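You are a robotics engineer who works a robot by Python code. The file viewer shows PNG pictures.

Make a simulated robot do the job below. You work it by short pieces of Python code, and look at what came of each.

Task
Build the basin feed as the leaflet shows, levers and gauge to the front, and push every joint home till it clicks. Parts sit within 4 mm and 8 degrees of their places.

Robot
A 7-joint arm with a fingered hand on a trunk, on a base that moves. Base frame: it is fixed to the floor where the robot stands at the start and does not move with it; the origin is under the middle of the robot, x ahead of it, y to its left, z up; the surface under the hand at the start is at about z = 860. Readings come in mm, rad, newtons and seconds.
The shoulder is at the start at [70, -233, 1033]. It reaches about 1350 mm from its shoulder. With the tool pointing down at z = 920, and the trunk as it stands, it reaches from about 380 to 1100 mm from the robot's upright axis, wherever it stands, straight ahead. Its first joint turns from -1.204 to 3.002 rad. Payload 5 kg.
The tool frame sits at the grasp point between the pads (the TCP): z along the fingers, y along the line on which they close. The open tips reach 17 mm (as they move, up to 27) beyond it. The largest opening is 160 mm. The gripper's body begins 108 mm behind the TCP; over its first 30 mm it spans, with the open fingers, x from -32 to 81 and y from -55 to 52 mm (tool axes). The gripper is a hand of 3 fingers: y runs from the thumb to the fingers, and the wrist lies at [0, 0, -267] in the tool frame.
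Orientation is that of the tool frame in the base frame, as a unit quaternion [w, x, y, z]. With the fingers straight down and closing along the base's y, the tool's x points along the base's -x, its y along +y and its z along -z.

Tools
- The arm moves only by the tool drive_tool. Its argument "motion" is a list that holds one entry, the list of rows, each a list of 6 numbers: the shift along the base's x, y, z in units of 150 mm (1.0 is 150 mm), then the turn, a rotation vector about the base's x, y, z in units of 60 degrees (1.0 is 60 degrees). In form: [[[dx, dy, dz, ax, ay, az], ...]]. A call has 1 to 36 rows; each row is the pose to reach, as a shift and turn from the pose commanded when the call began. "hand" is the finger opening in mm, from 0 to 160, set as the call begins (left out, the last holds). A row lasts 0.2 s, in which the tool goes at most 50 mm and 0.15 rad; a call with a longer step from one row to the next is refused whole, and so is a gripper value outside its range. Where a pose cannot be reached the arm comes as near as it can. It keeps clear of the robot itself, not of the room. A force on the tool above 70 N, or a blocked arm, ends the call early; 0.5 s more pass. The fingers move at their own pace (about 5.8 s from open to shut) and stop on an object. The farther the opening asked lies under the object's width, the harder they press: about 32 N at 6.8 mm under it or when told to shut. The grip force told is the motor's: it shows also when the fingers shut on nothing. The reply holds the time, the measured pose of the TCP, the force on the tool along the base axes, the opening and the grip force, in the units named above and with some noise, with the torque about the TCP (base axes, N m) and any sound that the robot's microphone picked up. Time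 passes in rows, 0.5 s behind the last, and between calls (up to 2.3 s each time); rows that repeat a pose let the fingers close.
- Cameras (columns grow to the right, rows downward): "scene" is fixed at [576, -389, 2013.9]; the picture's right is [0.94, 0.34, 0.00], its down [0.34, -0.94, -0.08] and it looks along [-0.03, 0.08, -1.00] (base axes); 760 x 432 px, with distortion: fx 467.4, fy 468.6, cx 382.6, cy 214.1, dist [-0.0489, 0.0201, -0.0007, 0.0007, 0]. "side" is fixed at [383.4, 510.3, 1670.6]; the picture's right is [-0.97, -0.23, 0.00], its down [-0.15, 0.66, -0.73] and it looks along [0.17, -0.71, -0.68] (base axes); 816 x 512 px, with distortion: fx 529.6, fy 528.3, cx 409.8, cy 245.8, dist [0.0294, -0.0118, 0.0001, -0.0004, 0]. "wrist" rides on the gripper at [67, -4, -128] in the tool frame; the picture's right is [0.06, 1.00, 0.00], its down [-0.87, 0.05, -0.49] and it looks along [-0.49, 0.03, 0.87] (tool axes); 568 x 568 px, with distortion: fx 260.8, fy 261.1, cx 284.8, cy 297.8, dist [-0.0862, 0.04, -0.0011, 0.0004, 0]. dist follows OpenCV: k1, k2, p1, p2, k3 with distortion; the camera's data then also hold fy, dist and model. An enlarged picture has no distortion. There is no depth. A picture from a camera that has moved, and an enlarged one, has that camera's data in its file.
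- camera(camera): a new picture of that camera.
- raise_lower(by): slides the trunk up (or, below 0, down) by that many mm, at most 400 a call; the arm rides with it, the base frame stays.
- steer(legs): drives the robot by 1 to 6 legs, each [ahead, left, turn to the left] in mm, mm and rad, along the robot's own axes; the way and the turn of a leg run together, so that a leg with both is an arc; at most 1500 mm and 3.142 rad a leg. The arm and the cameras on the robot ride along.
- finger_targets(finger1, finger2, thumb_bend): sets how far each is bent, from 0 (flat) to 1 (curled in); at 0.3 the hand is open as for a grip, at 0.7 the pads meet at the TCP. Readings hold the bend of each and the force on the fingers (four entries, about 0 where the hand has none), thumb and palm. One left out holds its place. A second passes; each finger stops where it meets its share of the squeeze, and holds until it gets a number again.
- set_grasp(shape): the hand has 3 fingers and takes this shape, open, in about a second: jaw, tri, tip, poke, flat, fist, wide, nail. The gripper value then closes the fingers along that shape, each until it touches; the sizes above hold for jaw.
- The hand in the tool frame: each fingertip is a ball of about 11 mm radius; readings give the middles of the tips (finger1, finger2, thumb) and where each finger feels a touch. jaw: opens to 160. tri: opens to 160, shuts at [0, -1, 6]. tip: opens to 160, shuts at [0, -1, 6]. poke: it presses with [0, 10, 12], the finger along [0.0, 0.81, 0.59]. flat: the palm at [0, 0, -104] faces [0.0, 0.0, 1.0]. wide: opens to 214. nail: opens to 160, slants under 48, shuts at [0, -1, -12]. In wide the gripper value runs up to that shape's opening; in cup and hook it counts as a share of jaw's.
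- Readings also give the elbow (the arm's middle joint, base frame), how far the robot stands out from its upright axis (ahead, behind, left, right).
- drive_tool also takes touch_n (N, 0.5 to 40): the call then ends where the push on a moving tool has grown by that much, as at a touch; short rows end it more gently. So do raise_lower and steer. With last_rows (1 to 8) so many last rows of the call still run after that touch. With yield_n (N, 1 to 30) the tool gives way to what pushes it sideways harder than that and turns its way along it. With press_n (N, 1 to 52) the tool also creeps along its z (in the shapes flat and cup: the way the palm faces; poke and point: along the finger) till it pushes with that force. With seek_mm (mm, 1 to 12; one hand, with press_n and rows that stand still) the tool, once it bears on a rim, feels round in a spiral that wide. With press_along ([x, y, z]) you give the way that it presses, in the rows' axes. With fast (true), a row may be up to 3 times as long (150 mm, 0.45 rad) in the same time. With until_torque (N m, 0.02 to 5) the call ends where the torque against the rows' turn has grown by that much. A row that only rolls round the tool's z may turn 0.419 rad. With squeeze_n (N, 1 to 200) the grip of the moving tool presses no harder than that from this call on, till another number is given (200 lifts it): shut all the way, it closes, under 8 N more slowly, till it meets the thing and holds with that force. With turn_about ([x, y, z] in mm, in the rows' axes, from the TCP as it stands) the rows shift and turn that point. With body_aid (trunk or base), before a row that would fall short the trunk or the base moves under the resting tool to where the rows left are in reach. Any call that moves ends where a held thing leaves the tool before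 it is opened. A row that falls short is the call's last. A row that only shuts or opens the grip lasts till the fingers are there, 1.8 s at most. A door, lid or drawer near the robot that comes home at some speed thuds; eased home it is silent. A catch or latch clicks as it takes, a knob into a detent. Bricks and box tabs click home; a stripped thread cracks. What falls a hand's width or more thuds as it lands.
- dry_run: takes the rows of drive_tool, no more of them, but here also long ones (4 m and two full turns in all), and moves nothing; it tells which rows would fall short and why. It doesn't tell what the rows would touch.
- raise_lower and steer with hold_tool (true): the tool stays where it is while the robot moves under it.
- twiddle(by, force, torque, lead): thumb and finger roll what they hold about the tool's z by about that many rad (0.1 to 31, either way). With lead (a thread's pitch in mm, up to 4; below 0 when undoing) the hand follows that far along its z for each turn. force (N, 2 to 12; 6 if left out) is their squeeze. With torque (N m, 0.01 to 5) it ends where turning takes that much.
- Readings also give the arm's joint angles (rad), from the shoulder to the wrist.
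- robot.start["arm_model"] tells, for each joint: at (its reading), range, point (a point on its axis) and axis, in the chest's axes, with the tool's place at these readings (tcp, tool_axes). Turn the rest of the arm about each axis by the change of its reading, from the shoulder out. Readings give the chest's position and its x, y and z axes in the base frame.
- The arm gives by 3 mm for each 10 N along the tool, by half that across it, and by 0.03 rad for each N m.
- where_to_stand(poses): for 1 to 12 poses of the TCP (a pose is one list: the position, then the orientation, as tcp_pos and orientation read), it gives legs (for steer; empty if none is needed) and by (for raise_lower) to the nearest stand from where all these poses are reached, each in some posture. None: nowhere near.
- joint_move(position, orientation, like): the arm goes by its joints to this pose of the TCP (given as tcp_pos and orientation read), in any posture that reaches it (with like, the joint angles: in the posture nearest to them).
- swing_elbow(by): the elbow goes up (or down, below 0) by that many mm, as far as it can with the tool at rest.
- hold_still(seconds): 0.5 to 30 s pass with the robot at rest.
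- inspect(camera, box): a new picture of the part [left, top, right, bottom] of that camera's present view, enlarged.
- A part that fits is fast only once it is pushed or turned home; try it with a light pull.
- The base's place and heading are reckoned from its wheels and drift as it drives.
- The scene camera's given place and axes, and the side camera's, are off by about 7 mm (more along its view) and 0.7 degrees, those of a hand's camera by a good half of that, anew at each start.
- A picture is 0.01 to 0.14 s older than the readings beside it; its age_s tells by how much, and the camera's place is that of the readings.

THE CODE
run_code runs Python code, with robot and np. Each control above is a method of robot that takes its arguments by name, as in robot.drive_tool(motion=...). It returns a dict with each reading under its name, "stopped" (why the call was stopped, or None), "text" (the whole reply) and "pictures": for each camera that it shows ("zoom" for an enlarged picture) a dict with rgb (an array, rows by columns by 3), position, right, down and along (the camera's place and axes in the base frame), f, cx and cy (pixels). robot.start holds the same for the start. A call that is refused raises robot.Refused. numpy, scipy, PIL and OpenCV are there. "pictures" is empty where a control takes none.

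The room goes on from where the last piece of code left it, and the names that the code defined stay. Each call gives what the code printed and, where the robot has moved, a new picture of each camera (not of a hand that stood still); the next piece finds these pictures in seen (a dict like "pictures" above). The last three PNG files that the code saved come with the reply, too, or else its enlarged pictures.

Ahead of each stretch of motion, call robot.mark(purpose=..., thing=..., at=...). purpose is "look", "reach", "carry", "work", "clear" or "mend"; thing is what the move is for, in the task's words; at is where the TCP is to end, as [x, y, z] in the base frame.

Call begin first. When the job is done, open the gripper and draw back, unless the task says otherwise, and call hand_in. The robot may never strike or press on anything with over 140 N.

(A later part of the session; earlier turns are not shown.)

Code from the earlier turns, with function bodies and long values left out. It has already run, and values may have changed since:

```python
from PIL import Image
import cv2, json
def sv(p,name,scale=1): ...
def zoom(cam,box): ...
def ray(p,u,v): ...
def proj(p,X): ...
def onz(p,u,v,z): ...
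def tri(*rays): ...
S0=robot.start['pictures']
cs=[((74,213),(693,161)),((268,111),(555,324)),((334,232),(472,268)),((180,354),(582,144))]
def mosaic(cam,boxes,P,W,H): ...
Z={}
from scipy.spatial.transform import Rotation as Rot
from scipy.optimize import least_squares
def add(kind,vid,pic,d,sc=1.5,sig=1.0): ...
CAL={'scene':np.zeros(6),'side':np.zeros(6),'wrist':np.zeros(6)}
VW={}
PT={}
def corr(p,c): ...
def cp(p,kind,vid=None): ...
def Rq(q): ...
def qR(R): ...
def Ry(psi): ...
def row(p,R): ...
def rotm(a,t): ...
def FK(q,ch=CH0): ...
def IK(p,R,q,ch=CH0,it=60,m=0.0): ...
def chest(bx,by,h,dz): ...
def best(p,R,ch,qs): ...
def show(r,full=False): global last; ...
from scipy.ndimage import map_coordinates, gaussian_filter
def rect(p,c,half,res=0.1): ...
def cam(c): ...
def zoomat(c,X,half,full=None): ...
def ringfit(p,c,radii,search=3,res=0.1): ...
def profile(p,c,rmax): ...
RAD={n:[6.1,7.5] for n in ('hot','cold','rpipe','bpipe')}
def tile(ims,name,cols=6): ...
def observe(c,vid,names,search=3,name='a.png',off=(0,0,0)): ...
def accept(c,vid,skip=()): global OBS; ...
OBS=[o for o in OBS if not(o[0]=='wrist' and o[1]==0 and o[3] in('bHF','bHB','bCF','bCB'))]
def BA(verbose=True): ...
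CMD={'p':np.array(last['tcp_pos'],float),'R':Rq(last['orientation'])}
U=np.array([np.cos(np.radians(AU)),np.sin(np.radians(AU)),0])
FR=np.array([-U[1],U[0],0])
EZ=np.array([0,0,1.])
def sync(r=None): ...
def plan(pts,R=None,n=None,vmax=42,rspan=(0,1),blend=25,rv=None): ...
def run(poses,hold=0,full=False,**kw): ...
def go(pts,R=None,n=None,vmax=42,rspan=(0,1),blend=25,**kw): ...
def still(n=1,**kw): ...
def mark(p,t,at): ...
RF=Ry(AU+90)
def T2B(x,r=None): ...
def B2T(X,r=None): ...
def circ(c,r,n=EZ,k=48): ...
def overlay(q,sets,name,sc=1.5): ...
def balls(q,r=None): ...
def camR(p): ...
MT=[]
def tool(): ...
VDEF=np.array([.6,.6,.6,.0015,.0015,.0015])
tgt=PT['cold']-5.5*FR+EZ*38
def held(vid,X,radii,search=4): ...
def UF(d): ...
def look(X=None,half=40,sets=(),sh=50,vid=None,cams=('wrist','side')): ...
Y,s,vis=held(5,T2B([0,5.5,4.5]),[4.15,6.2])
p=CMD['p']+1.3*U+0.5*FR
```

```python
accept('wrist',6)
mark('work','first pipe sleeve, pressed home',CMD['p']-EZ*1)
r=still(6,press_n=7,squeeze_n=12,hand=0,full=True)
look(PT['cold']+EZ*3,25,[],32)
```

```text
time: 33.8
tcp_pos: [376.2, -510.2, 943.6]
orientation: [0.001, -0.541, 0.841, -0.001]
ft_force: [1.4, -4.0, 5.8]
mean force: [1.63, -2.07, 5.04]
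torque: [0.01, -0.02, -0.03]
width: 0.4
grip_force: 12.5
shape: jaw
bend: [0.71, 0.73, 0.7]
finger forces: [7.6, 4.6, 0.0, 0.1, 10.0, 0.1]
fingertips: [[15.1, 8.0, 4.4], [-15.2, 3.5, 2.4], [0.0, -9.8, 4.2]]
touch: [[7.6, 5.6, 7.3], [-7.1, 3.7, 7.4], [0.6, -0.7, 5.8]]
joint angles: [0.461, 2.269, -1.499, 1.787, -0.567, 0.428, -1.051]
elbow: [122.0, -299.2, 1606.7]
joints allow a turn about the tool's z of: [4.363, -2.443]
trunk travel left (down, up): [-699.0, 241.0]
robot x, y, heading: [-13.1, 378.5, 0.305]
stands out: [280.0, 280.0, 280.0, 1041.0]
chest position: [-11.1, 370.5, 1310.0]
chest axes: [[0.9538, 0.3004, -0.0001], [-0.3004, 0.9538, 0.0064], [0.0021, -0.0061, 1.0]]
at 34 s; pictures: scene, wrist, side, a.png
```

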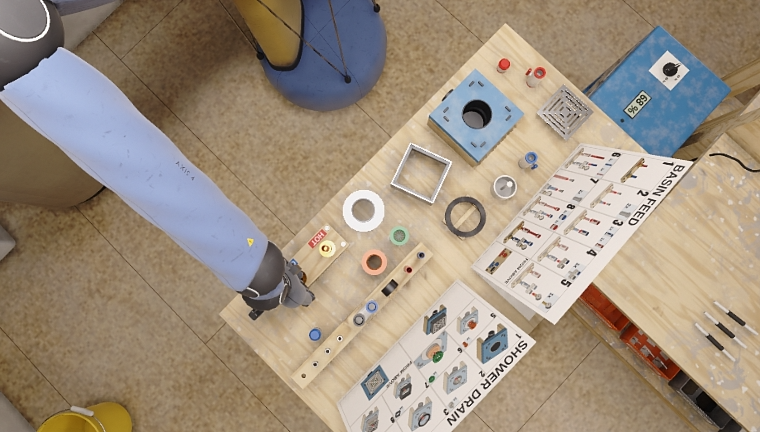

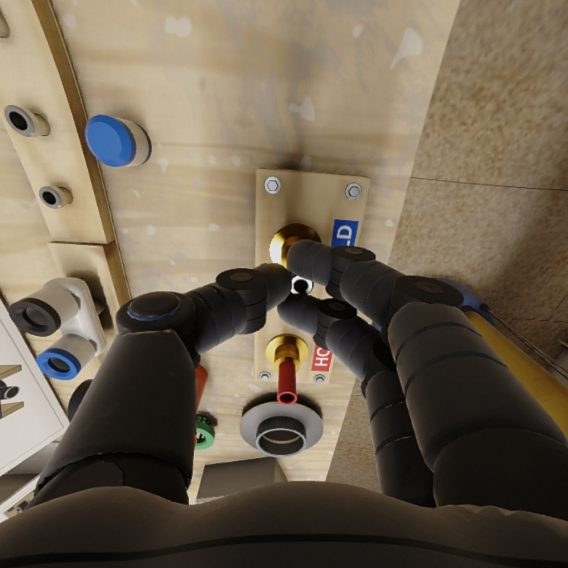

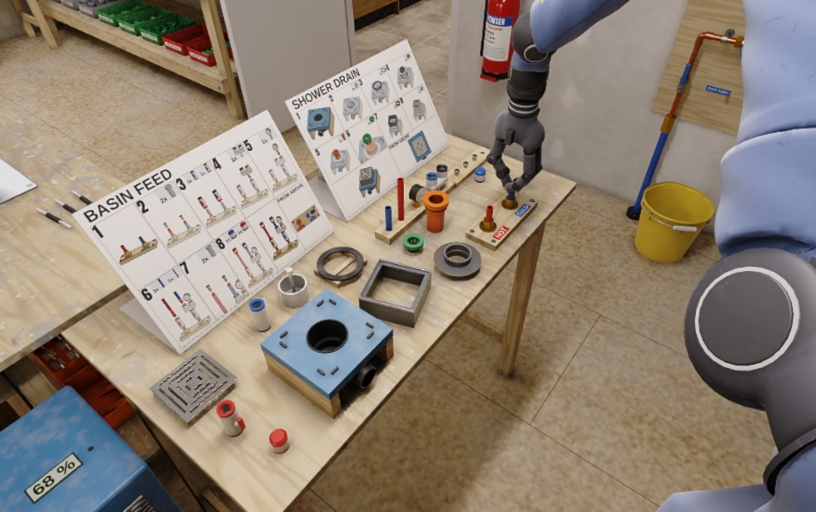

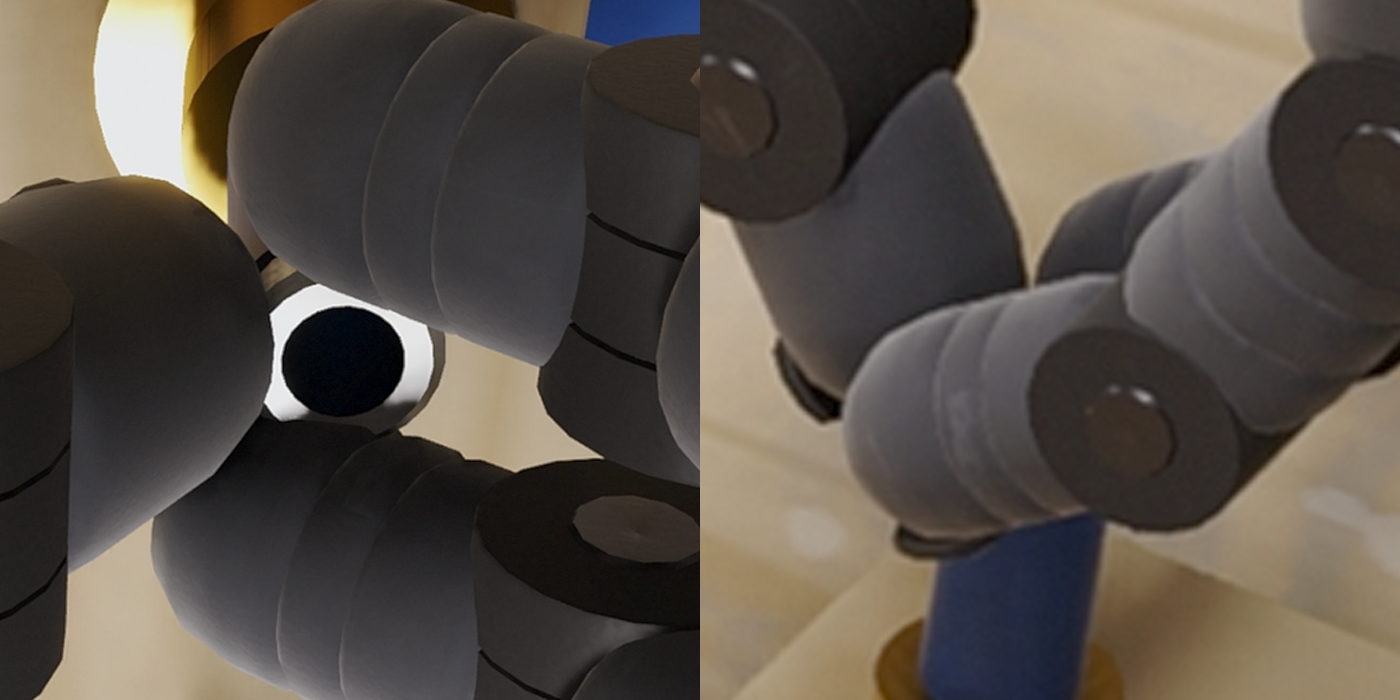

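```python
mark('clear','first pipe sleeve',CMD['p']+EZ*30)
CMD['p']=np.array([375,-508.8,942.0])
r=go([CMD['p']+EZ*1.5],n=5,hand=19)
r=go([CMD['p']+EZ*28],n=4)
print(CMD['p'])
PT['coldI']=PT['cold']+EZ*5; RAD['coldI']=[4.15,6.2]
observe('wrist',7,['hot','bCF','bCB','bcap','i1','i2','i3','coldI'],3,'c.png')
look(PT['cold']+EZ*3,25,[],22)
```

```text
t 36.9 stop None tcp [374.3, -510.3, 941.4] psi 155.7 zdir [0.0017 0.0011] F [-0.5, 0.4, 0.1] T [-0.01, -0.01, 0.0] w 19.4 g 0.1
   q [0.459, 2.269, -1.501, 1.787, -0.565, 0.429, -1.051] tips [[14.7, 19.2, 6.7], [-15.0, 21.4, 5.5], [0.2, -21.8, 5.1]] ff [0.0, 0.0, 0.1, 0.0, 0.1, 0.0]
    {"joints allow a turn about the tool's z of": [4.363, -2.443]}
t 37.9 stop None tcp [373.8, -507.8, 969.1] psi 155.7 zdir [0.0017 0.0011] F [0.2, -0.2, 0.0] T [0.01, 0.01, -0.01] w 19.2 g 0.1
   q [0.447, 2.306, -1.473, 1.798, -0.581, 0.459, -1.052] tips [[14.7, 19.2, 6.7], [-14.9, 19.7, 6.1], [0.2, -21.8, 5.1]] ff [0.1, 0.0, 0.0, 0.1, 0.0, 0.1]
    {"joints allow a turn about the tool's z of": [4.363, -2.443]}
[ 375.  -508.8  971.5]
wrist hot [ 1.4 -1.1] 1.01 | wrist bCF [ 0.9 -1.3] 0.79 | wrist bCB [ 1.3 -1.2] 0.88 | wrist bcap [ 1.3 -1.1] 0.59 | wrist i1 [ 1.3 -1. ] 0.86 | wrist i2 [ 1.3 -1. ] 0.8 | wrist i3 [ 1.4 -1. ] 0.78 | wrist coldI [ 1.2 -0.9] 1.36 |
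at 38 s; pictures: scene, wrist, side, c.png, a.png
```

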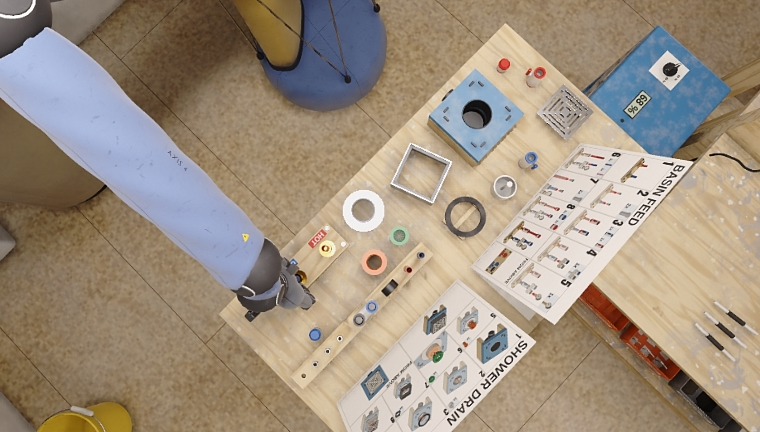

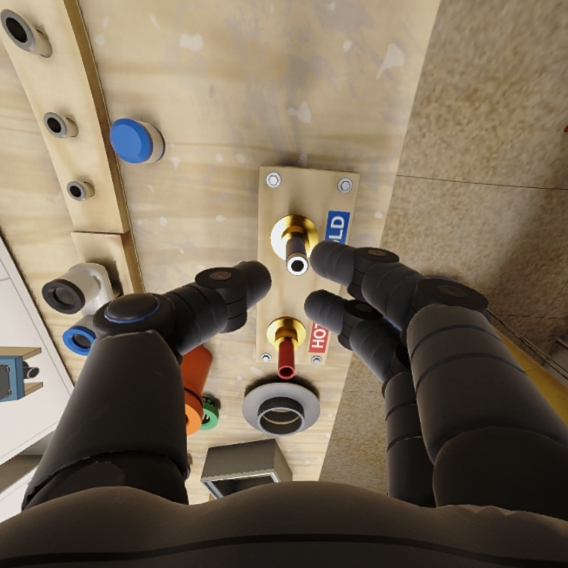

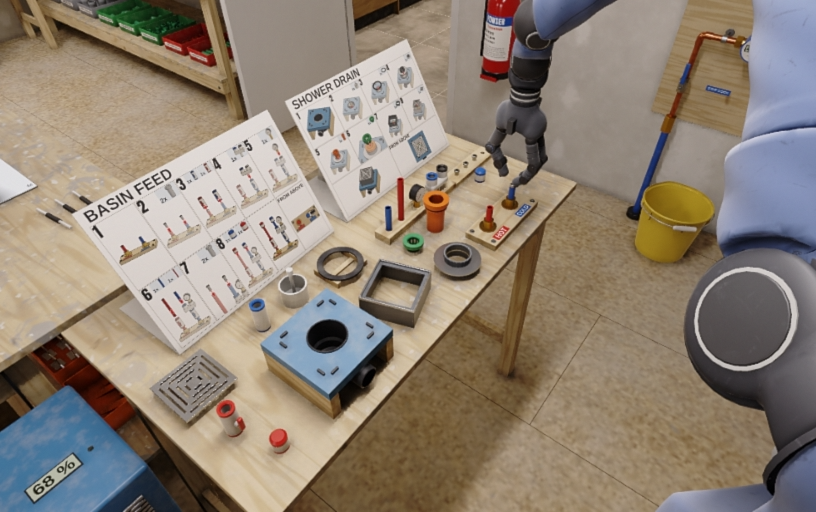

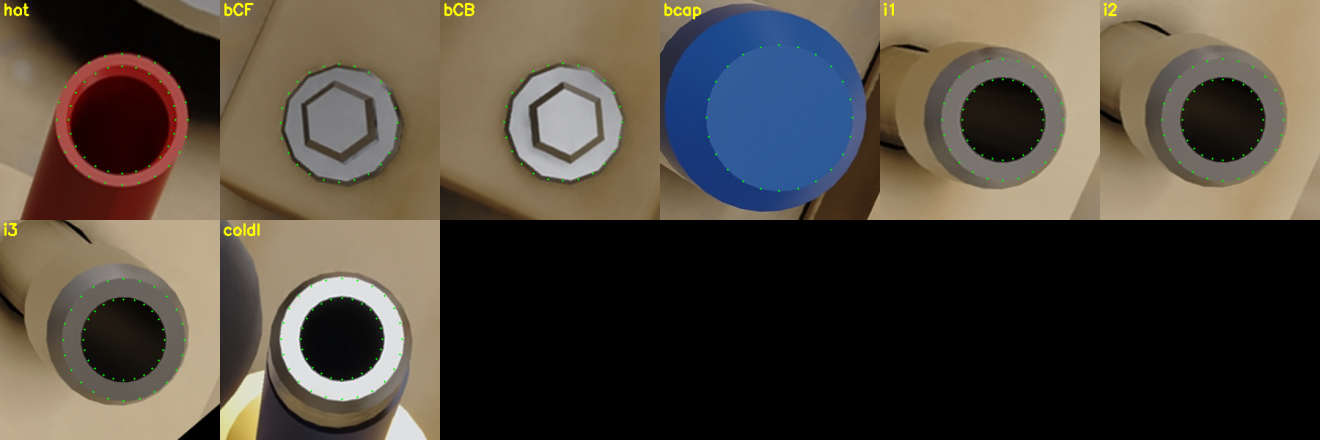

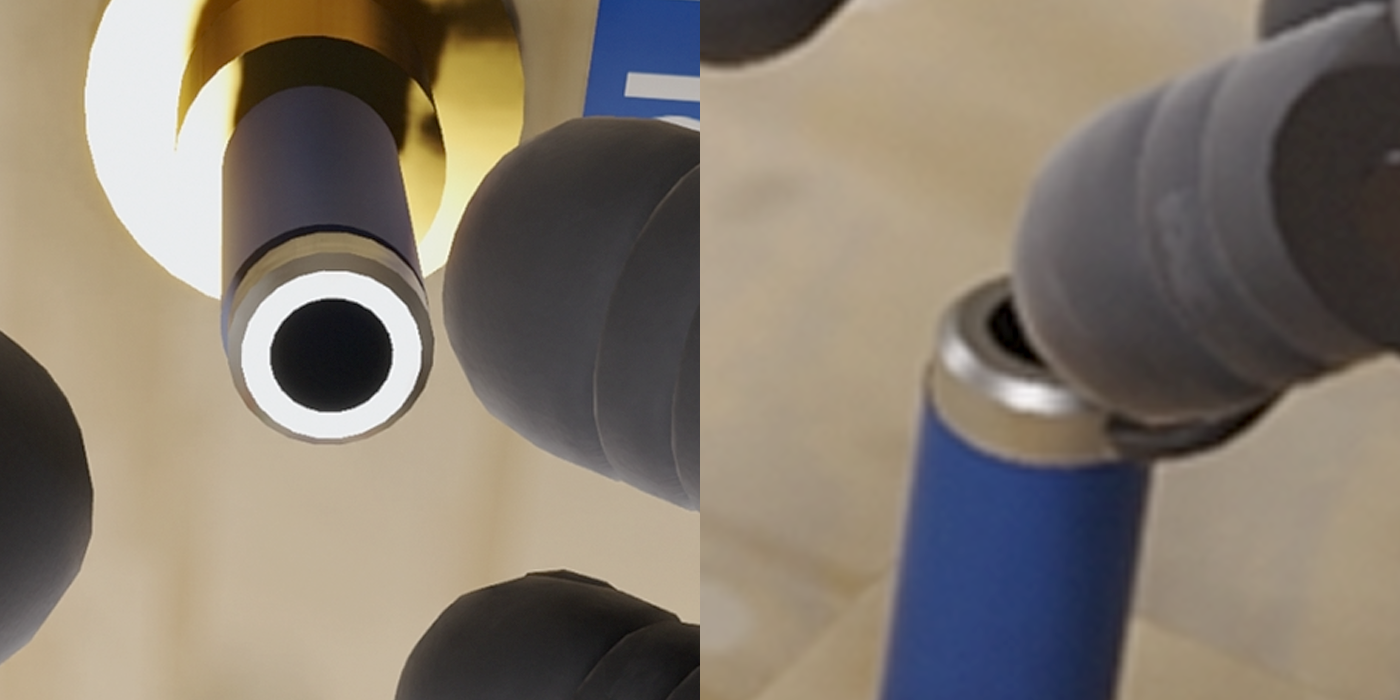

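```python
accept('wrist',7,skip=('coldI',)); BA(['cold','hot','i3'])
def mount():
    p=cam('wrist')
    if not MT or MT[-1][0]!=last['time']: MT.append((last['time'],B2T(p['position']),Rq(last['orientation']).inv()*Rot.from_matrix(camR(p))))
    t=np.mean([m[1] for m in MT]+[[67,-4,-128]]*10,0)
    return p,t,Rot.concatenate([m[2] for m in MT]+[Rot.from_rotvec([-.412,-.3876,1.4736])]*4).mean()
VID=[7]
def loc(names,search=3,thr=.55,setcmd=True,new=True):
    if new:
        VID[0]+=1; vid=VID[0]; full=cam('wrist'); ims=[];txt=''
        for n in names:
            z=zoomat('wrist',PT[n],max(RAD[n])+search+8,full)
            if z is None: continue
            q=cp(z,'wrist'); X,s,vis=ringfit(q,PT[n],RAD[n],search); txt+=f' {n}{(X-PT[n])[:2].round(1)}{s:.2f}'
            if s>thr: OBS.append(('wrist',vid,{k:v_ for k,v_ in z.items() if k!='rgb'},n,*proj(q,X)[0],max(.6,.12*z['f']/np.linalg.norm(X-q['position']))))
        print('view',vid,txt)
    vid=VID[0]; ob=[o for o in OBS if o[0]=='wrist' and o[1]==vid]
    def res(x): return np.concatenate([(proj(corr(o[2],CAL['wrist']+x),PT[o[3]])[0]-o[4:6])/o[6] for o in ob]+[x/VDEF])
    s=least_squares(res,np.zeros(6),x_scale=VDEF,loss='soft_l1',f_scale=2); VW[vid]=s.x
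    p,t,Rm=mount(); q=corr(p,s.x); R=Rot.from_matrix(camR(q))*Rm.inv(); P=q['position']-R.apply(t)
    print(' loc',P.round(1),'cmd',CMD['p'].round(1),'rot err',(R*CMD['R'].inv()).as_rotvec().round(4),'cost',round(s.cost,1))
    global TL; TL={'tcp_pos':P,'orientation':qR(R)}
    if setcmd: CMD['p']=P; CMD['R']=Rot.concatenate([R,CMD['R']]).mean()
    return vid
loc([],new=False)
g=PT['i3']-5.3*FR; g[2]=894.8
mark('reach','second pipe sleeve',g)
r=go([CMD['p']*.5+g*.5+EZ*45,g+EZ*60,g+EZ*25],RF,blend=50,hand=18,hold=1)
loc(['i3','i2','i1','mblack','bcap'])
```

```text
cost 33.0 [] last view 7 [1.54 0.21 0.38] [ 0.     -0.0018  0.0004]
wrist [-2.8  1.1  0.2] [ 0.29 -0.04 -0.04]
cold [ 369.2 -506.8  934.7] [0.6 0.6 0.7]
hot [ 411.  -415.7  934.7] [0.8 0.7 0.7]
i3 [ 478.2 -682.7  890. ] [0.4 0.4 0.6]
 loc [ 374.5 -506.9  968.9] cmd [ 375.  -508.8  971.5] rot err [-0.0021 -0.0042 -0.0008] cost 7.9
t 40.5 stop None tcp [484.3, -686.7, 920.7] psi 155.1 zdir [ 0.0028 -0.0006] F [1.1, 1.3, 0.1] T [0.03, 0.02, 0.03] w 18.3 g 0.1
   q [0.225, 1.976, -1.344, 1.154, -0.606, 0.745, -1.176] tips [[14.7, 19.2, 6.7], [-14.9, 19.7, 6.1], [-0.4, -20.7, 4.6]] ff [0.0, 0.0, 0.0, 0.1, 0.0, 0.1]
    {"joints allow a turn about the tool's z of": [4.712, -3.142]}
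view 8  i3[ 1.2 -1.3]1.17 i2[ 1.1 -1.4]1.39 i1[ 1.  -1.6]1.48 mblack[ 0.6 -2.1]0.97 bcap[-1.  3.]0.19
 loc [ 484.4 -685.7  921.2] cmd [ 483.  -684.9  919.8] rot err [ 0.0013 -0.0006 -0.0056] cost 3.4
at 41 s; pictures: scene, wrist, side, 245_zoom.png, 246_zoom.png, 247_zoom.png
```

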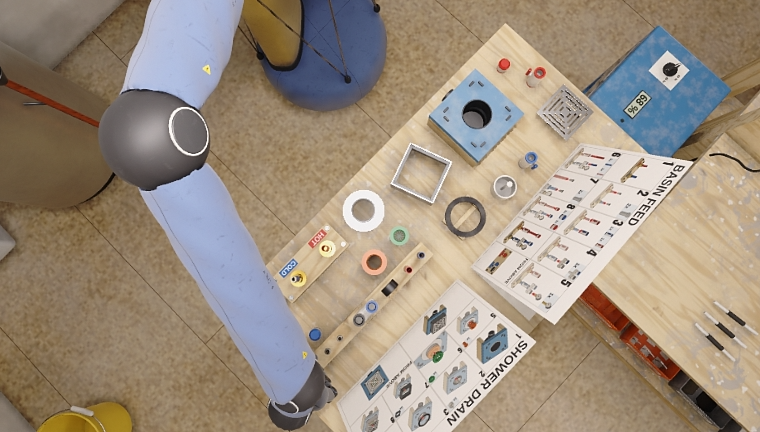

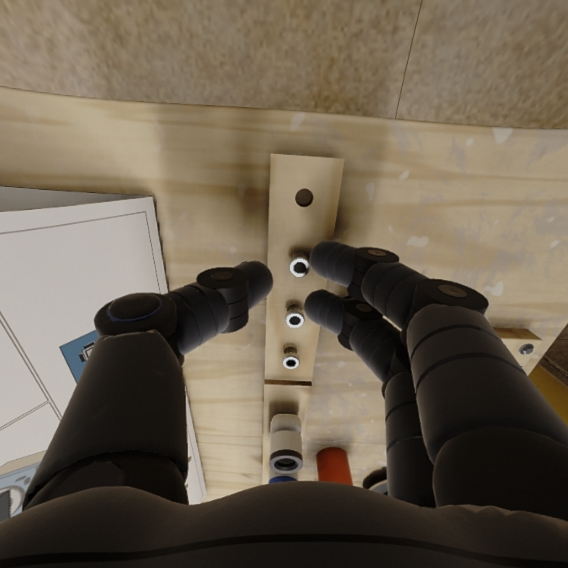

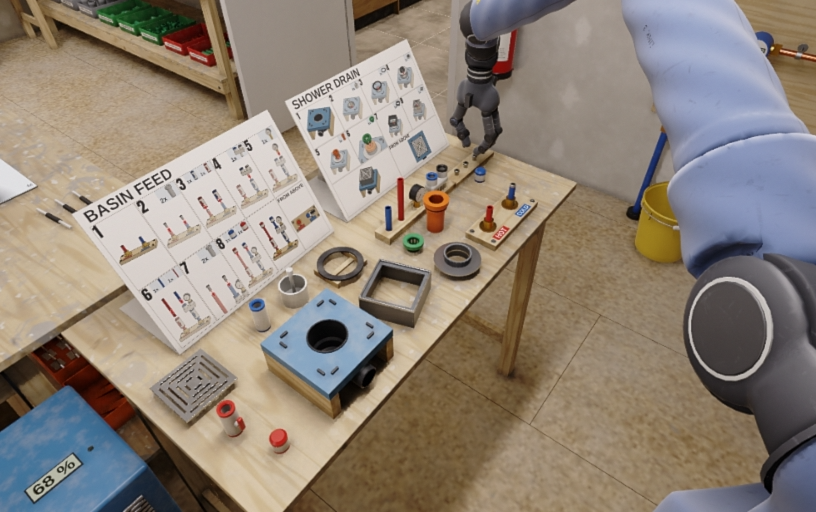

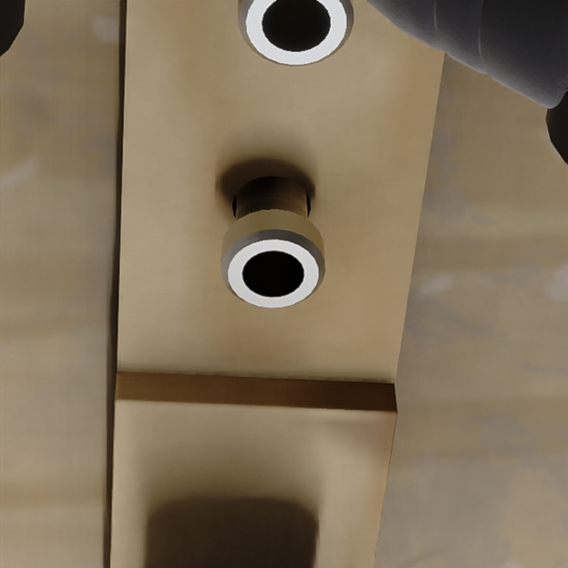

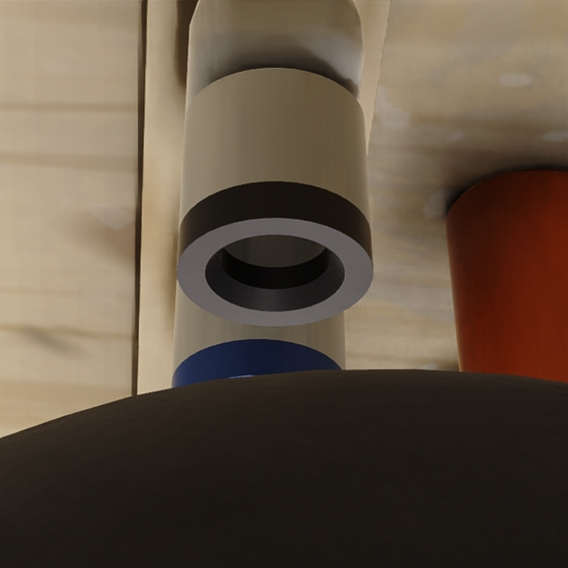

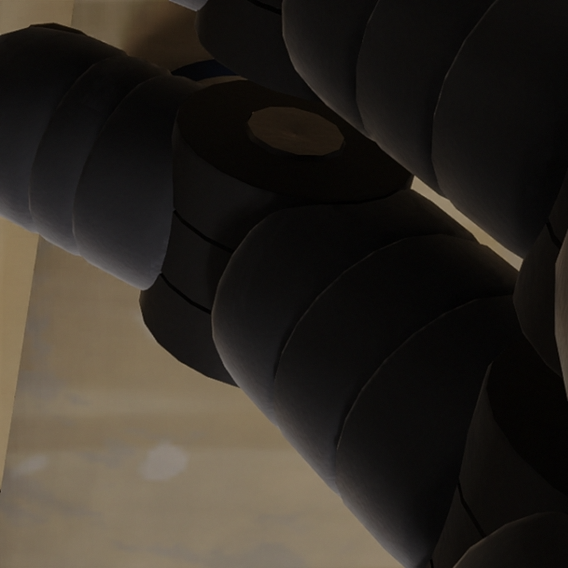

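```python
r=go([g+EZ*10,g],RF,n=6,blend=8)
r=still(6,hand=0,squeeze_n=7)
loc(['i2','i1','mblack','bcap'],setcmd=False)
look(None,25,cams=('wrist',))
```

```text
t 42.1 stop None tcp [481.9, -686.1, 894.6] psi 155.5 zdir [-0.0017 -0.0011] F [-0.7, 0.0, 0.9] T [-0.03, 0.02, -0.03] w 18.4 g 0.0
   q [0.255, 1.943, -1.37, 1.145, -0.606, 0.721, -1.19] tips [[14.7, 19.2, 6.7], [-14.9, 19.7, 6.1], [-0.4, -20.7, 4.6]] ff [0.7, 0.1, 0.0, 0.0, 0.1, 0.0]
    {'touch': [[16.2, 18.0, 19.0], None, None], "joints allow a turn about the tool's z of": [4.712, -2.967]}
t 44.3 stop None tcp [482.1, -685.9, 894.3] psi 155.5 zdir [-0.0011  0.0017] F [0.2, 0.2, -0.2] T [0.0, 0.01, 0.0] w 2.8 g 5.5
   q [0.257, 1.943, -1.37, 1.145, -0.606, 0.721, -1.189] tips [[14.7, 9.6, 4.6], [-14.7, 11.5, 6.0], [0.5, -12.2, 3.9]] ff [2.9, 3.4, 0.1, 0.1, 3.0, 0.0]
    {'mean force': [-0.28, 0.14, 0.47], 'touch': [[7.1, 6.9, 5.3], [-7.2, 8.2, 6.0], [0.1, -2.2, 4.5]], "joints allow a turn about the tool's z of": [4.712, -2.967]}
view 9  i2[-0.5 -0.4]1.41 i1[-0.6 -0.6]1.39 mblack[3. 2.]0.06 bcap[-1.3 -1.9]0.18
 loc [ 481.2 -684.7  894.6] cmd [ 483.  -684.9  894.8] rot err [0.0005 0.0011 0.0027] cost 0.5
at 44 s; pictures: scene, wrist, side, a.png
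```

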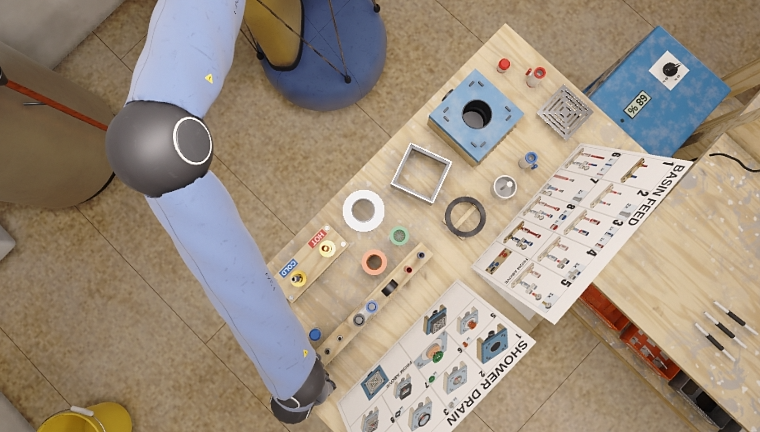

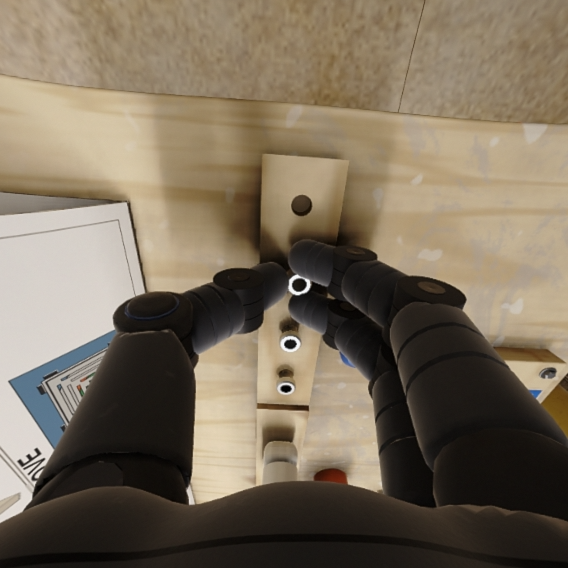

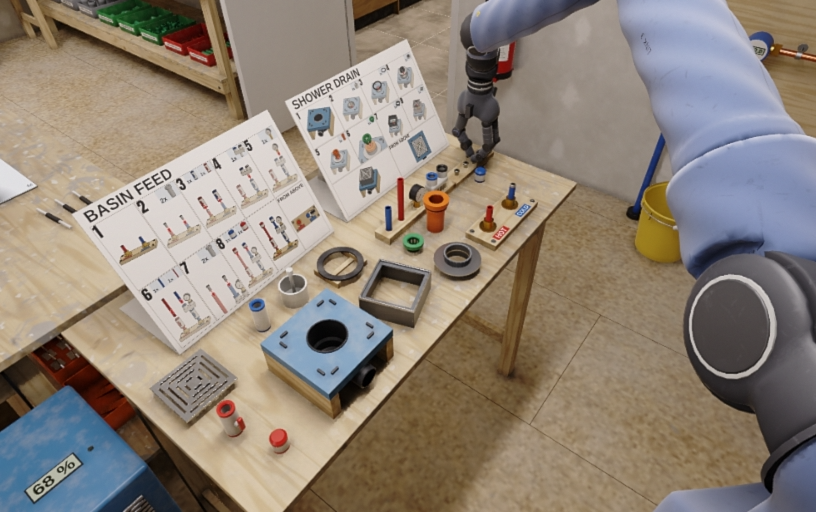

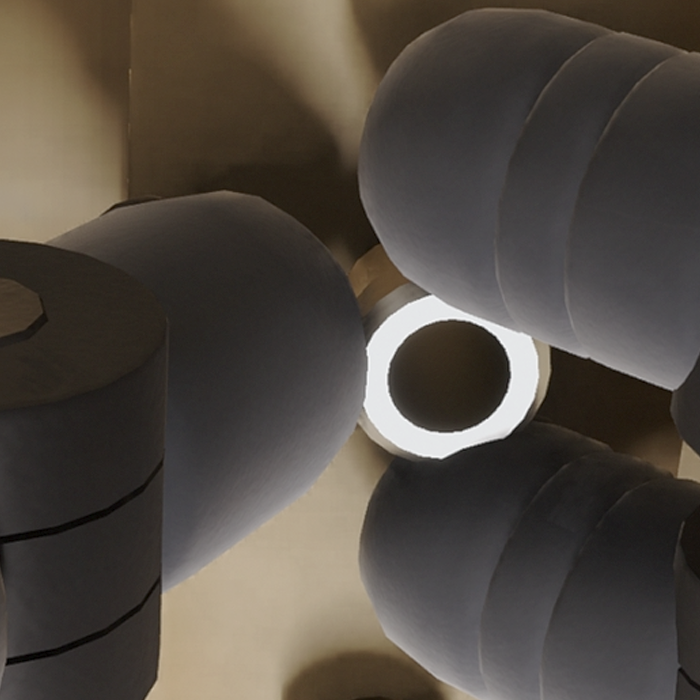

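```python
CMD['p']=np.array([481.7,-685.2,894.6])
tgt=PT['hot']-5.3*FR+EZ*38
mark('carry','second pipe sleeve to the hot stub',tgt-EZ*29)
def chain(*segs):
    sv_=dict(CMD); out=[]
    for kw in segs:
        out+=plan(**kw); CMD['p'],CMD['R']=out[-1]
    CMD.update(sv_); return out
def lift(hs): return [(CMD['p']+EZ*h,CMD['R']) for h in hs]
def after(poses,*a,**kw):
    sv_=dict(CMD); CMD['p'],CMD['R']=poses[-1]; out=poses+plan(*a,**kw); CMD.update(sv_); return out
p0=CMD['p'].copy()
r=run(after(lift([2,6,12,19]),[p0+EZ*95,tgt+EZ*22,tgt],RF,blend=50,vmax=35),hold=1)
vid=loc(['coldI','bCF','bCB','bcap','mblack','mblue','orange','i1'])
Y,s,vis=held(vid,T2B([0,5.5,4.5],TL),[4.15,6.2]); print(s,UF(Y-PT['hot']),B2T(Y,TL))
look(Y-EZ*18,25,[circ(Y,4.15,k=24),circ(Y-EZ*24,5.2,k=24),circ(PT['hot'],7.5,k=24)],25,vid)
```

```text
t 48.4 stop None tcp [416.2, -419.7, 974.3] psi 155.5 zdir [-0.0017 -0.0011] F [-0.1, 0.3, 0.4] T [0.01, 0.0, 0.01] w 1.2 g 5.3
   q [0.433, 2.32, -1.339, 1.957, -0.646, 0.368, -0.918] tips [[15.4, 8.7, 6.4], [-14.7, 11.5, 6.0], [0.5, -12.2, 3.9]] ff [3.2, 3.4, 0.0, 0.0, 3.3, 0.1]
    {'touch': [[7.2, 6.9, 5.9], [-7.0, 7.4, 6.1], [-0.3, -2.2, 5.5]], "joints allow a turn about the tool's z of": [4.014, -2.269]}
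view 10  coldI[ 0.2 -0.6]1.22 bCF[-0.3 -0.7]0.78 bCB[ 0.1 -1.5]0.65 mblack[ 1.2 -0.5]0.37 mblue[ 1.4 -0.5]0.76 orange[-2. -1.]0.15
 loc [ 415.  -418.1  973.1] cmd [ 415.8 -417.9  972.7] rot err [ 0.0029 -0.0016  0.0022] cost 21.9
0.97653717 [-0.93  0.8  33.89] [0.40721643 5.42533361 4.49867236]
at 48 s; pictures: scene, wrist, side, a.png
```

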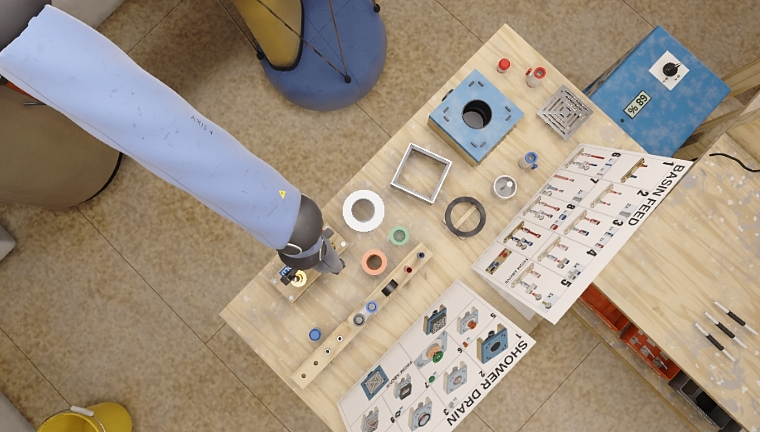

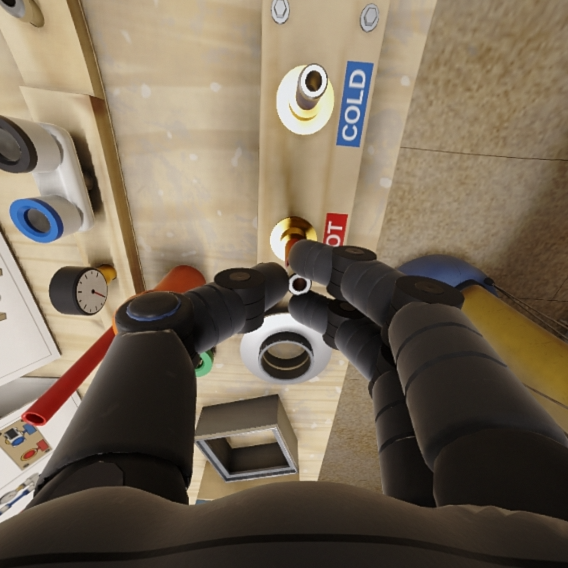

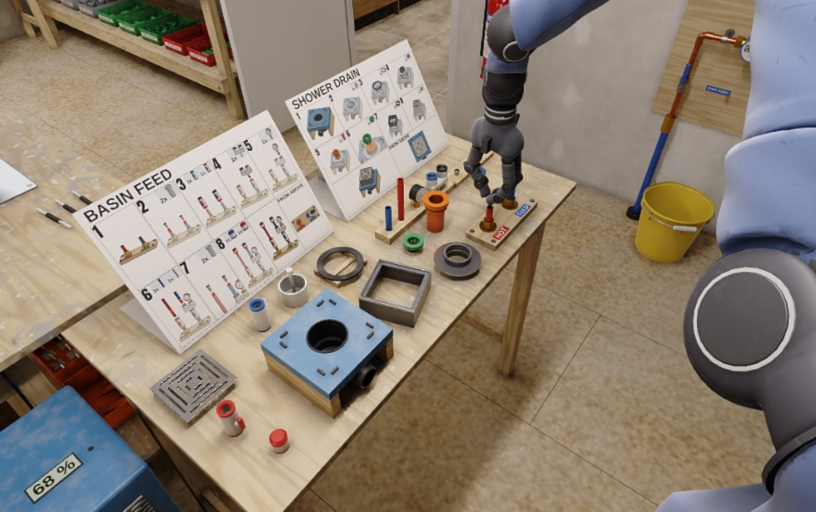

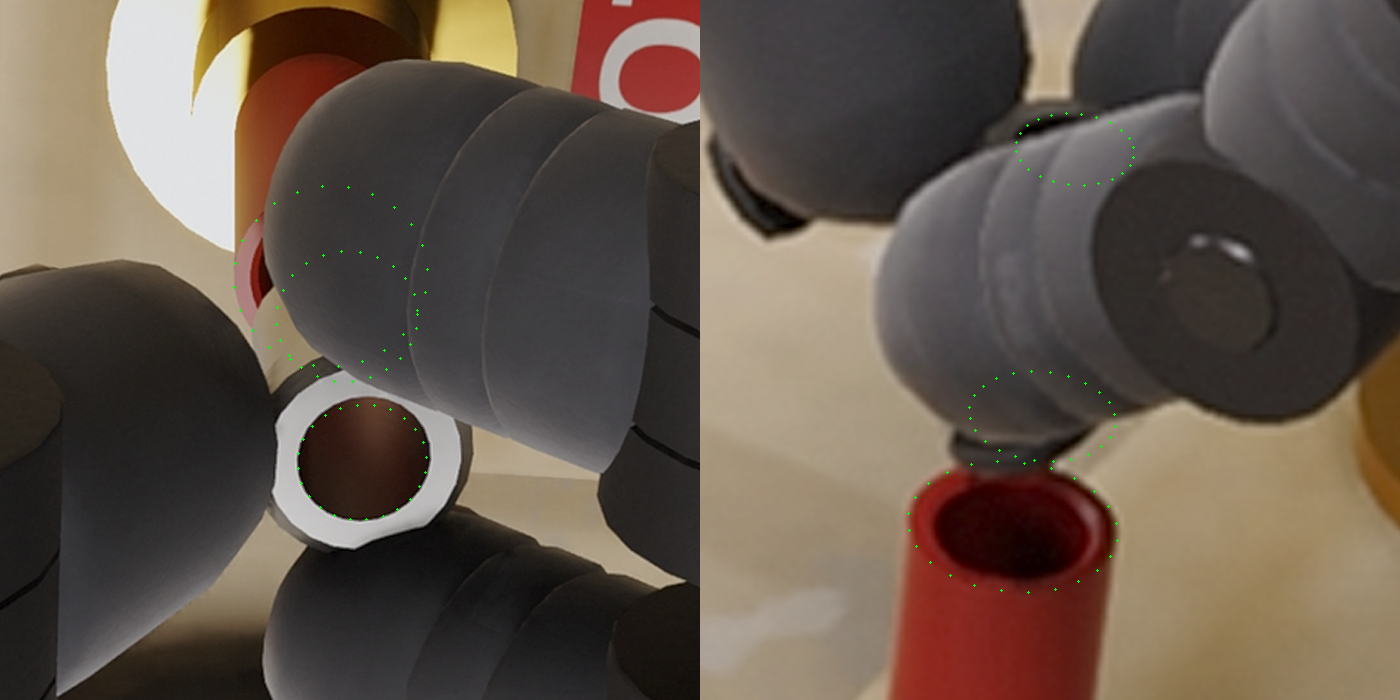

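```python
def circle3d(q,Y,r,n0=EZ,win=.9,mask=None):
    c=np.array(Y,float); n=np.array(n0,float); g=gaussian_filter(q['rgb'].astype(float),(.8,.8,0)); rad=r
    for it in range(2):
        ts=np.linspace(-win,win,41); dirs=circ([0,0,0],1,n,90); E=[]
        for d in dirs:
            if mask is not None and not mask(d): continue
            uv=proj(q,c+(rad+ts)[:,None]*d); v=np.stack([map_coordinates(g[...,k],[uv[:,1],uv[:,0]],order=1) for k in range(3)])
            e=np.linalg.norm(np.gradient(v,axis=1),axis=0); w=np.maximum(e-.6*e.max(),0); E.append((uv*w[:,None]).sum(0)/w.sum())
        D=np.array([ray(q,*e)[1] for e in E]); o=q['position']
        def res(x):
            cc=np.array([x[0],x[1],Y[2]]); nn=np.array([x[2],x[3],1.]); P=o+D*(((cc-o)@nn)/(D@nn))[:,None]
            return np.linalg.norm(P-cc,axis=1)-x[4]
        s=least_squares(res,[c[0],c[1],n[0]/n[2],n[1]/n[2],rad],loss='cauchy',f_scale=.05)
        c=np.array([s.x[0],s.x[1],Y[2]]); n=np.array([s.x[2],s.x[3],1.]); n/=np.linalg.norm(n); rad=s.x[4]; win*=.6
    return c,n,rad,np.median(np.abs(s.fun))
q=cp(zoomat('wrist',Y,15),'wrist',vid); c,n,rad,e=circle3d(q,Y,4.2); print(UF(c-PT['hot']),np.degrees(UF(n*100)[:2]/100),rad,e)
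q2=cp(zoomat('wrist',PT['coldI'],15),'wrist',vid); print(circle3d(q2,PT['coldI'],4.2))
tip=c-n*24; print('tip',UF(tip-PT['hot']))
look(Y-EZ*18,20,[circ(c,rad,n,k=24),circ(c-n*23,5.3,n,k=24),circ(c-n*25,4.4,n,k=24)],16,vid)
```

```text
[-1.2   0.92 33.89] [-4.18832148  4.60085109] 4.3348157479885865 0.008189624116980987
(array([ 369.02393368, -506.47999305,  939.74217424]), array([0.00123403, 0.01227853, 0.99992385]), np.float64(4.314776710733881), np.float64(0.009396949905518426))
tip [ 0.56 -1.01 10.03]
at 48 s; pictures: a.png
```

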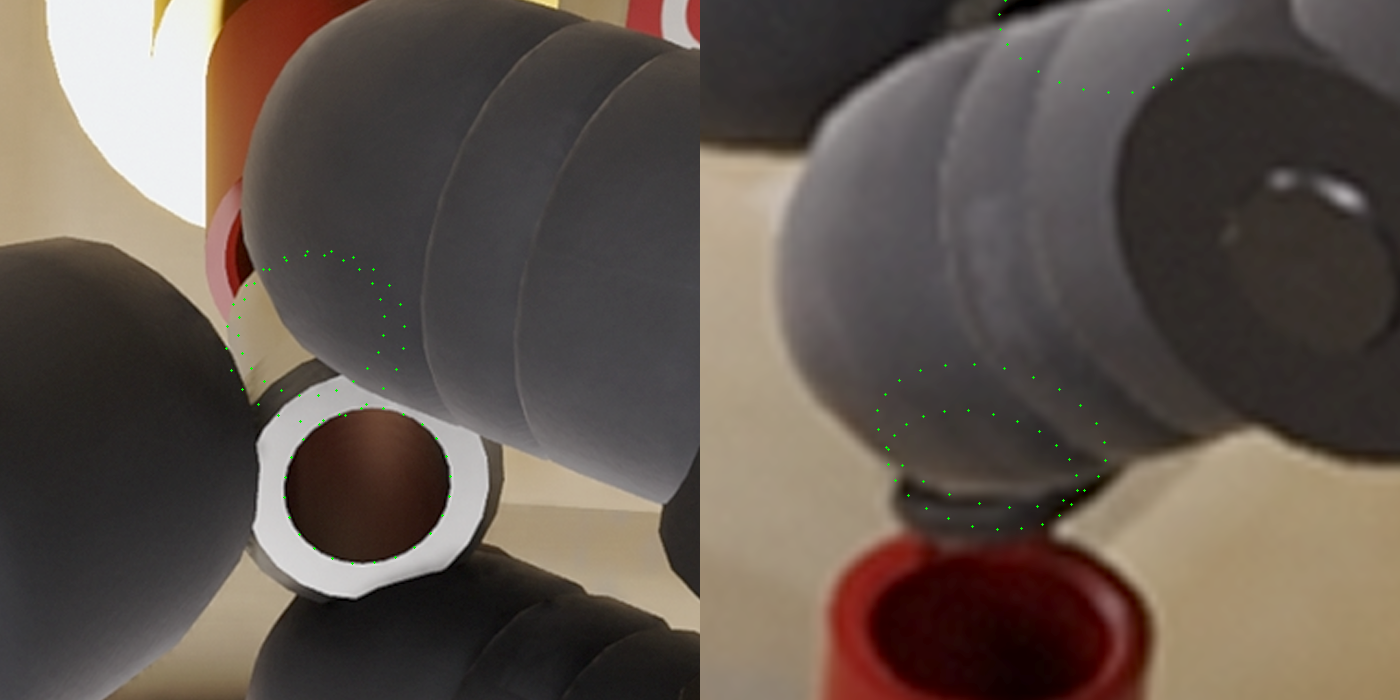

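```python
def align(c,n,target,yaw=0,n1=EZ):
    ax=np.cross(n,n1); dR=Rot.from_rotvec(EZ*np.radians(yaw))*Rot.from_rotvec(ax/max(1e-9,np.linalg.norm(ax))*np.arcsin(np.linalg.norm(ax)))
    return np.array(target)+dR.apply(CMD['p']-c), dR*CMD['R']
p,R=align(c,n,PT['hot']+EZ*5)
r=run(after(plan([p+EZ*24],R,n=4),[p-EZ*1.5],R,n=9),touch_n=3,hold=2)
print(p)
vid=loc(['coldI','mblue'],setcmd=False)
Y=T2B([0.5,5.5,4.5],TL); q=cp(zoomat('wrist',Y,15),'wrist',vid); Y=ringfit(q,Y,[4.2,6.2])[0]; c,n,rad,e=circle3d(q,Y,4.2); print(UF(c-PT['hot']),np.degrees(UF(n*100)[:2]/100),rad,e)
look(PT['hot']+EZ*3,25,[],25)
```

```text
t 51.5 stop stopped in row 13: the force on the tool changed by as much as was asked; the commanded pose now lies on the row's line, as far along as the tool got tcp [417.8, -418.2, 943.3] psi 155.3 zdir [-0.1086 -0.0342] F [0.8, 0.2, 1.7] T [-0.04, -0.01, 0.02] w 0.8 g 6.0
   q [0.339, 2.25, -1.274, 1.93, -0.721, 0.339, -0.89] tips [[15.0, 8.1, 6.5], [-15.0, 9.9, 6.4], [0.5, -12.2, 3.9]] ff [3.3, 3.3, 0.0, 0.0, 4.8, 0.1]
    {'touch': [[6.4, 6.5, 6.0], [-6.7, 6.8, 6.3], [0.6, -2.7, 5.4]], "joints allow a turn about the tool's z of": [4.014, -2.269], 'stopped in row 13': "the force on the tool changed by as much as was asked; the commanded pose now lies on the row's line, as far along as the tool got"}
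[ 416.76839021 -417.23350043  943.68300094]
view 11  coldI[ 0.4 -1.7]1.12
 loc [ 416.8 -416.7  944.6] cmd [ 417.8 -418.2  943.3] rot err [0.0021 0.0002 0.0011] cost 3.3
[ 0.45 -0.04  5.96] [1.46677196 0.5729578 ] 4.321963513907615 0.00961407491067856
at 52 s; pictures: scene, wrist, side, a.png
```

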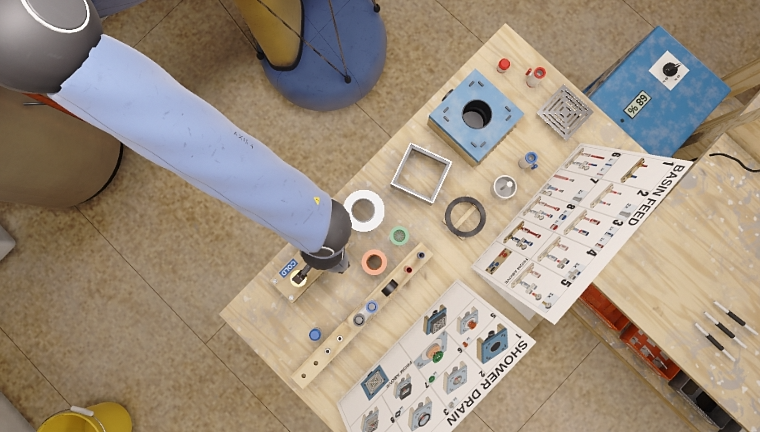

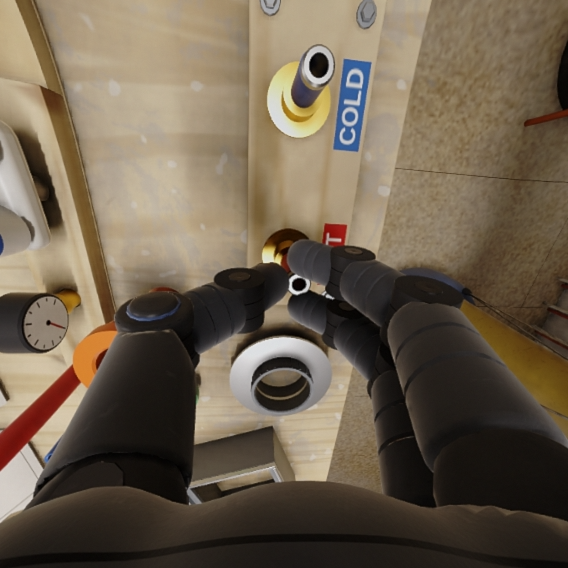

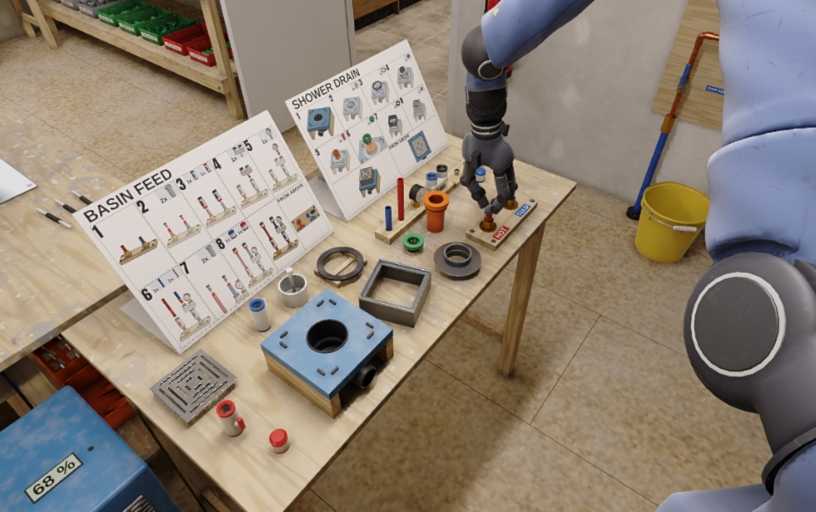

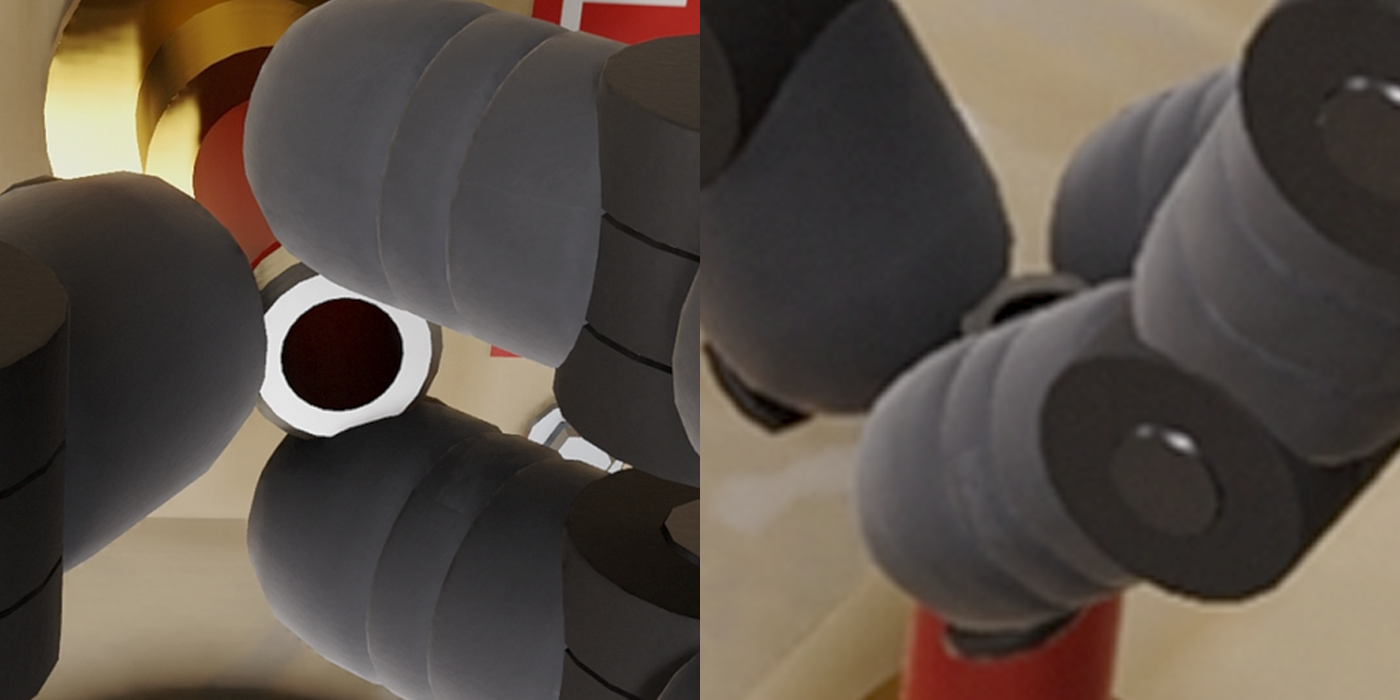

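```python
BA(['rvalve','bvalve','rcap','hot','cold'])
X,e=tri(ray(cp(Z['sc_red'],'scene'),411,199),ray(cp(Z['side_red'],'side'),463/1.5,329/1.5)); d=X-PT['rvalve']; print(X,e,d,np.degrees(np.arctan2(d[1],d[0])),np.hypot(*d[:2]))
Xb=onz(cp(Z['sc_blue'],'scene'),418,206,X[2]); d=Xb-PT['bvalve'];print(d,np.degrees(np.arctan2(d[1],d[0])),np.hypot(*d[:2]))
ims=[cv2.resize(rect(cp(Z[k],c),[*PT[n][:2],X[2]],45),(450,450)) for k,c,n in (('sc_red','scene','rvalve'),('side_red','side','rvalve'),('sc_blue','scene','bvalve'))]
tile(ims,'a.png')
sc=cp(S0['scene'],'scene'); sd_=cp(S0['side'],'side')
for a,b in cs+[((326,288),(477,162)),((262,343),(524,114)),((331,397),(475,68))]: 
    X_=tri(ray(sd_,*a),ray(sc,*b))[0]; print(X_.round(),'rel blue',UF(X_-PT['bvalve']).round(),'rel red',UF(X_-PT['rvalve']).round())
print(UF(PT['knob']-PT['bvalve']),UF(PT['rcap']-PT['rvalve']))
```

```text
cost 51.0 [] last view 11 [0.72 0.52 0.38] [-0.0005  0.0004  0.0004]
wrist [-2.8  1.2  0.4] [ 0.22 -0.    0.07]
rvalve [758.  156.3 926.2] [1.8 1.6 0.8]
bvalve [801.2 -50.5 926.2] [1.5 1.3 0.8]
rcap [673.6 166.5 892. ] [1.7 1.6 0.7]
hot [ 411.5 -415.7  934.9] [0.6 0.6 0.7]
cold [ 369.6 -506.7  934.9] [0.5 0.5 0.7]
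[735.22572632 162.32049483 910.43462047] [0.1, 0.1] [-22.72969418   6.01319214 -15.73664483] 165.1817454797084 23.51164557036547
[ 19.73067059 -11.21414218 -15.73690971] -29.612207779981002 22.69485287138997
[1056.  -14. 1129.] rel blue [ 139. -217.  203.] rel red [ -32. -342.  203.]
[ 895. -401. 1123.] rel blue [-280. -231.  197.] rel red [-450. -356.  197.]
[ 760. -343.  860.] rel blue [-283.  -84.  -66.] rel red [-453. -209.  -66.]
[924.  43. 864.] rel blue [137. -73. -63.] rel red [ -34. -198.  -63.]
[ 683. -107.  937.] rel blue [-100.   84.   11.] rel red [-270.  -41.   11.]
[749.  38. 940.] rel blue [59. 85. 14.] rel red [-111.  -41.   14.]
[603. 109. 935.] rel blue [ 63. 246.   9.] rel red [-107.  121.    9.]
[-88.59  -3.84  17.22] [-25.78  81.01 -34.15]
at 52 s; pictures: a.png
```

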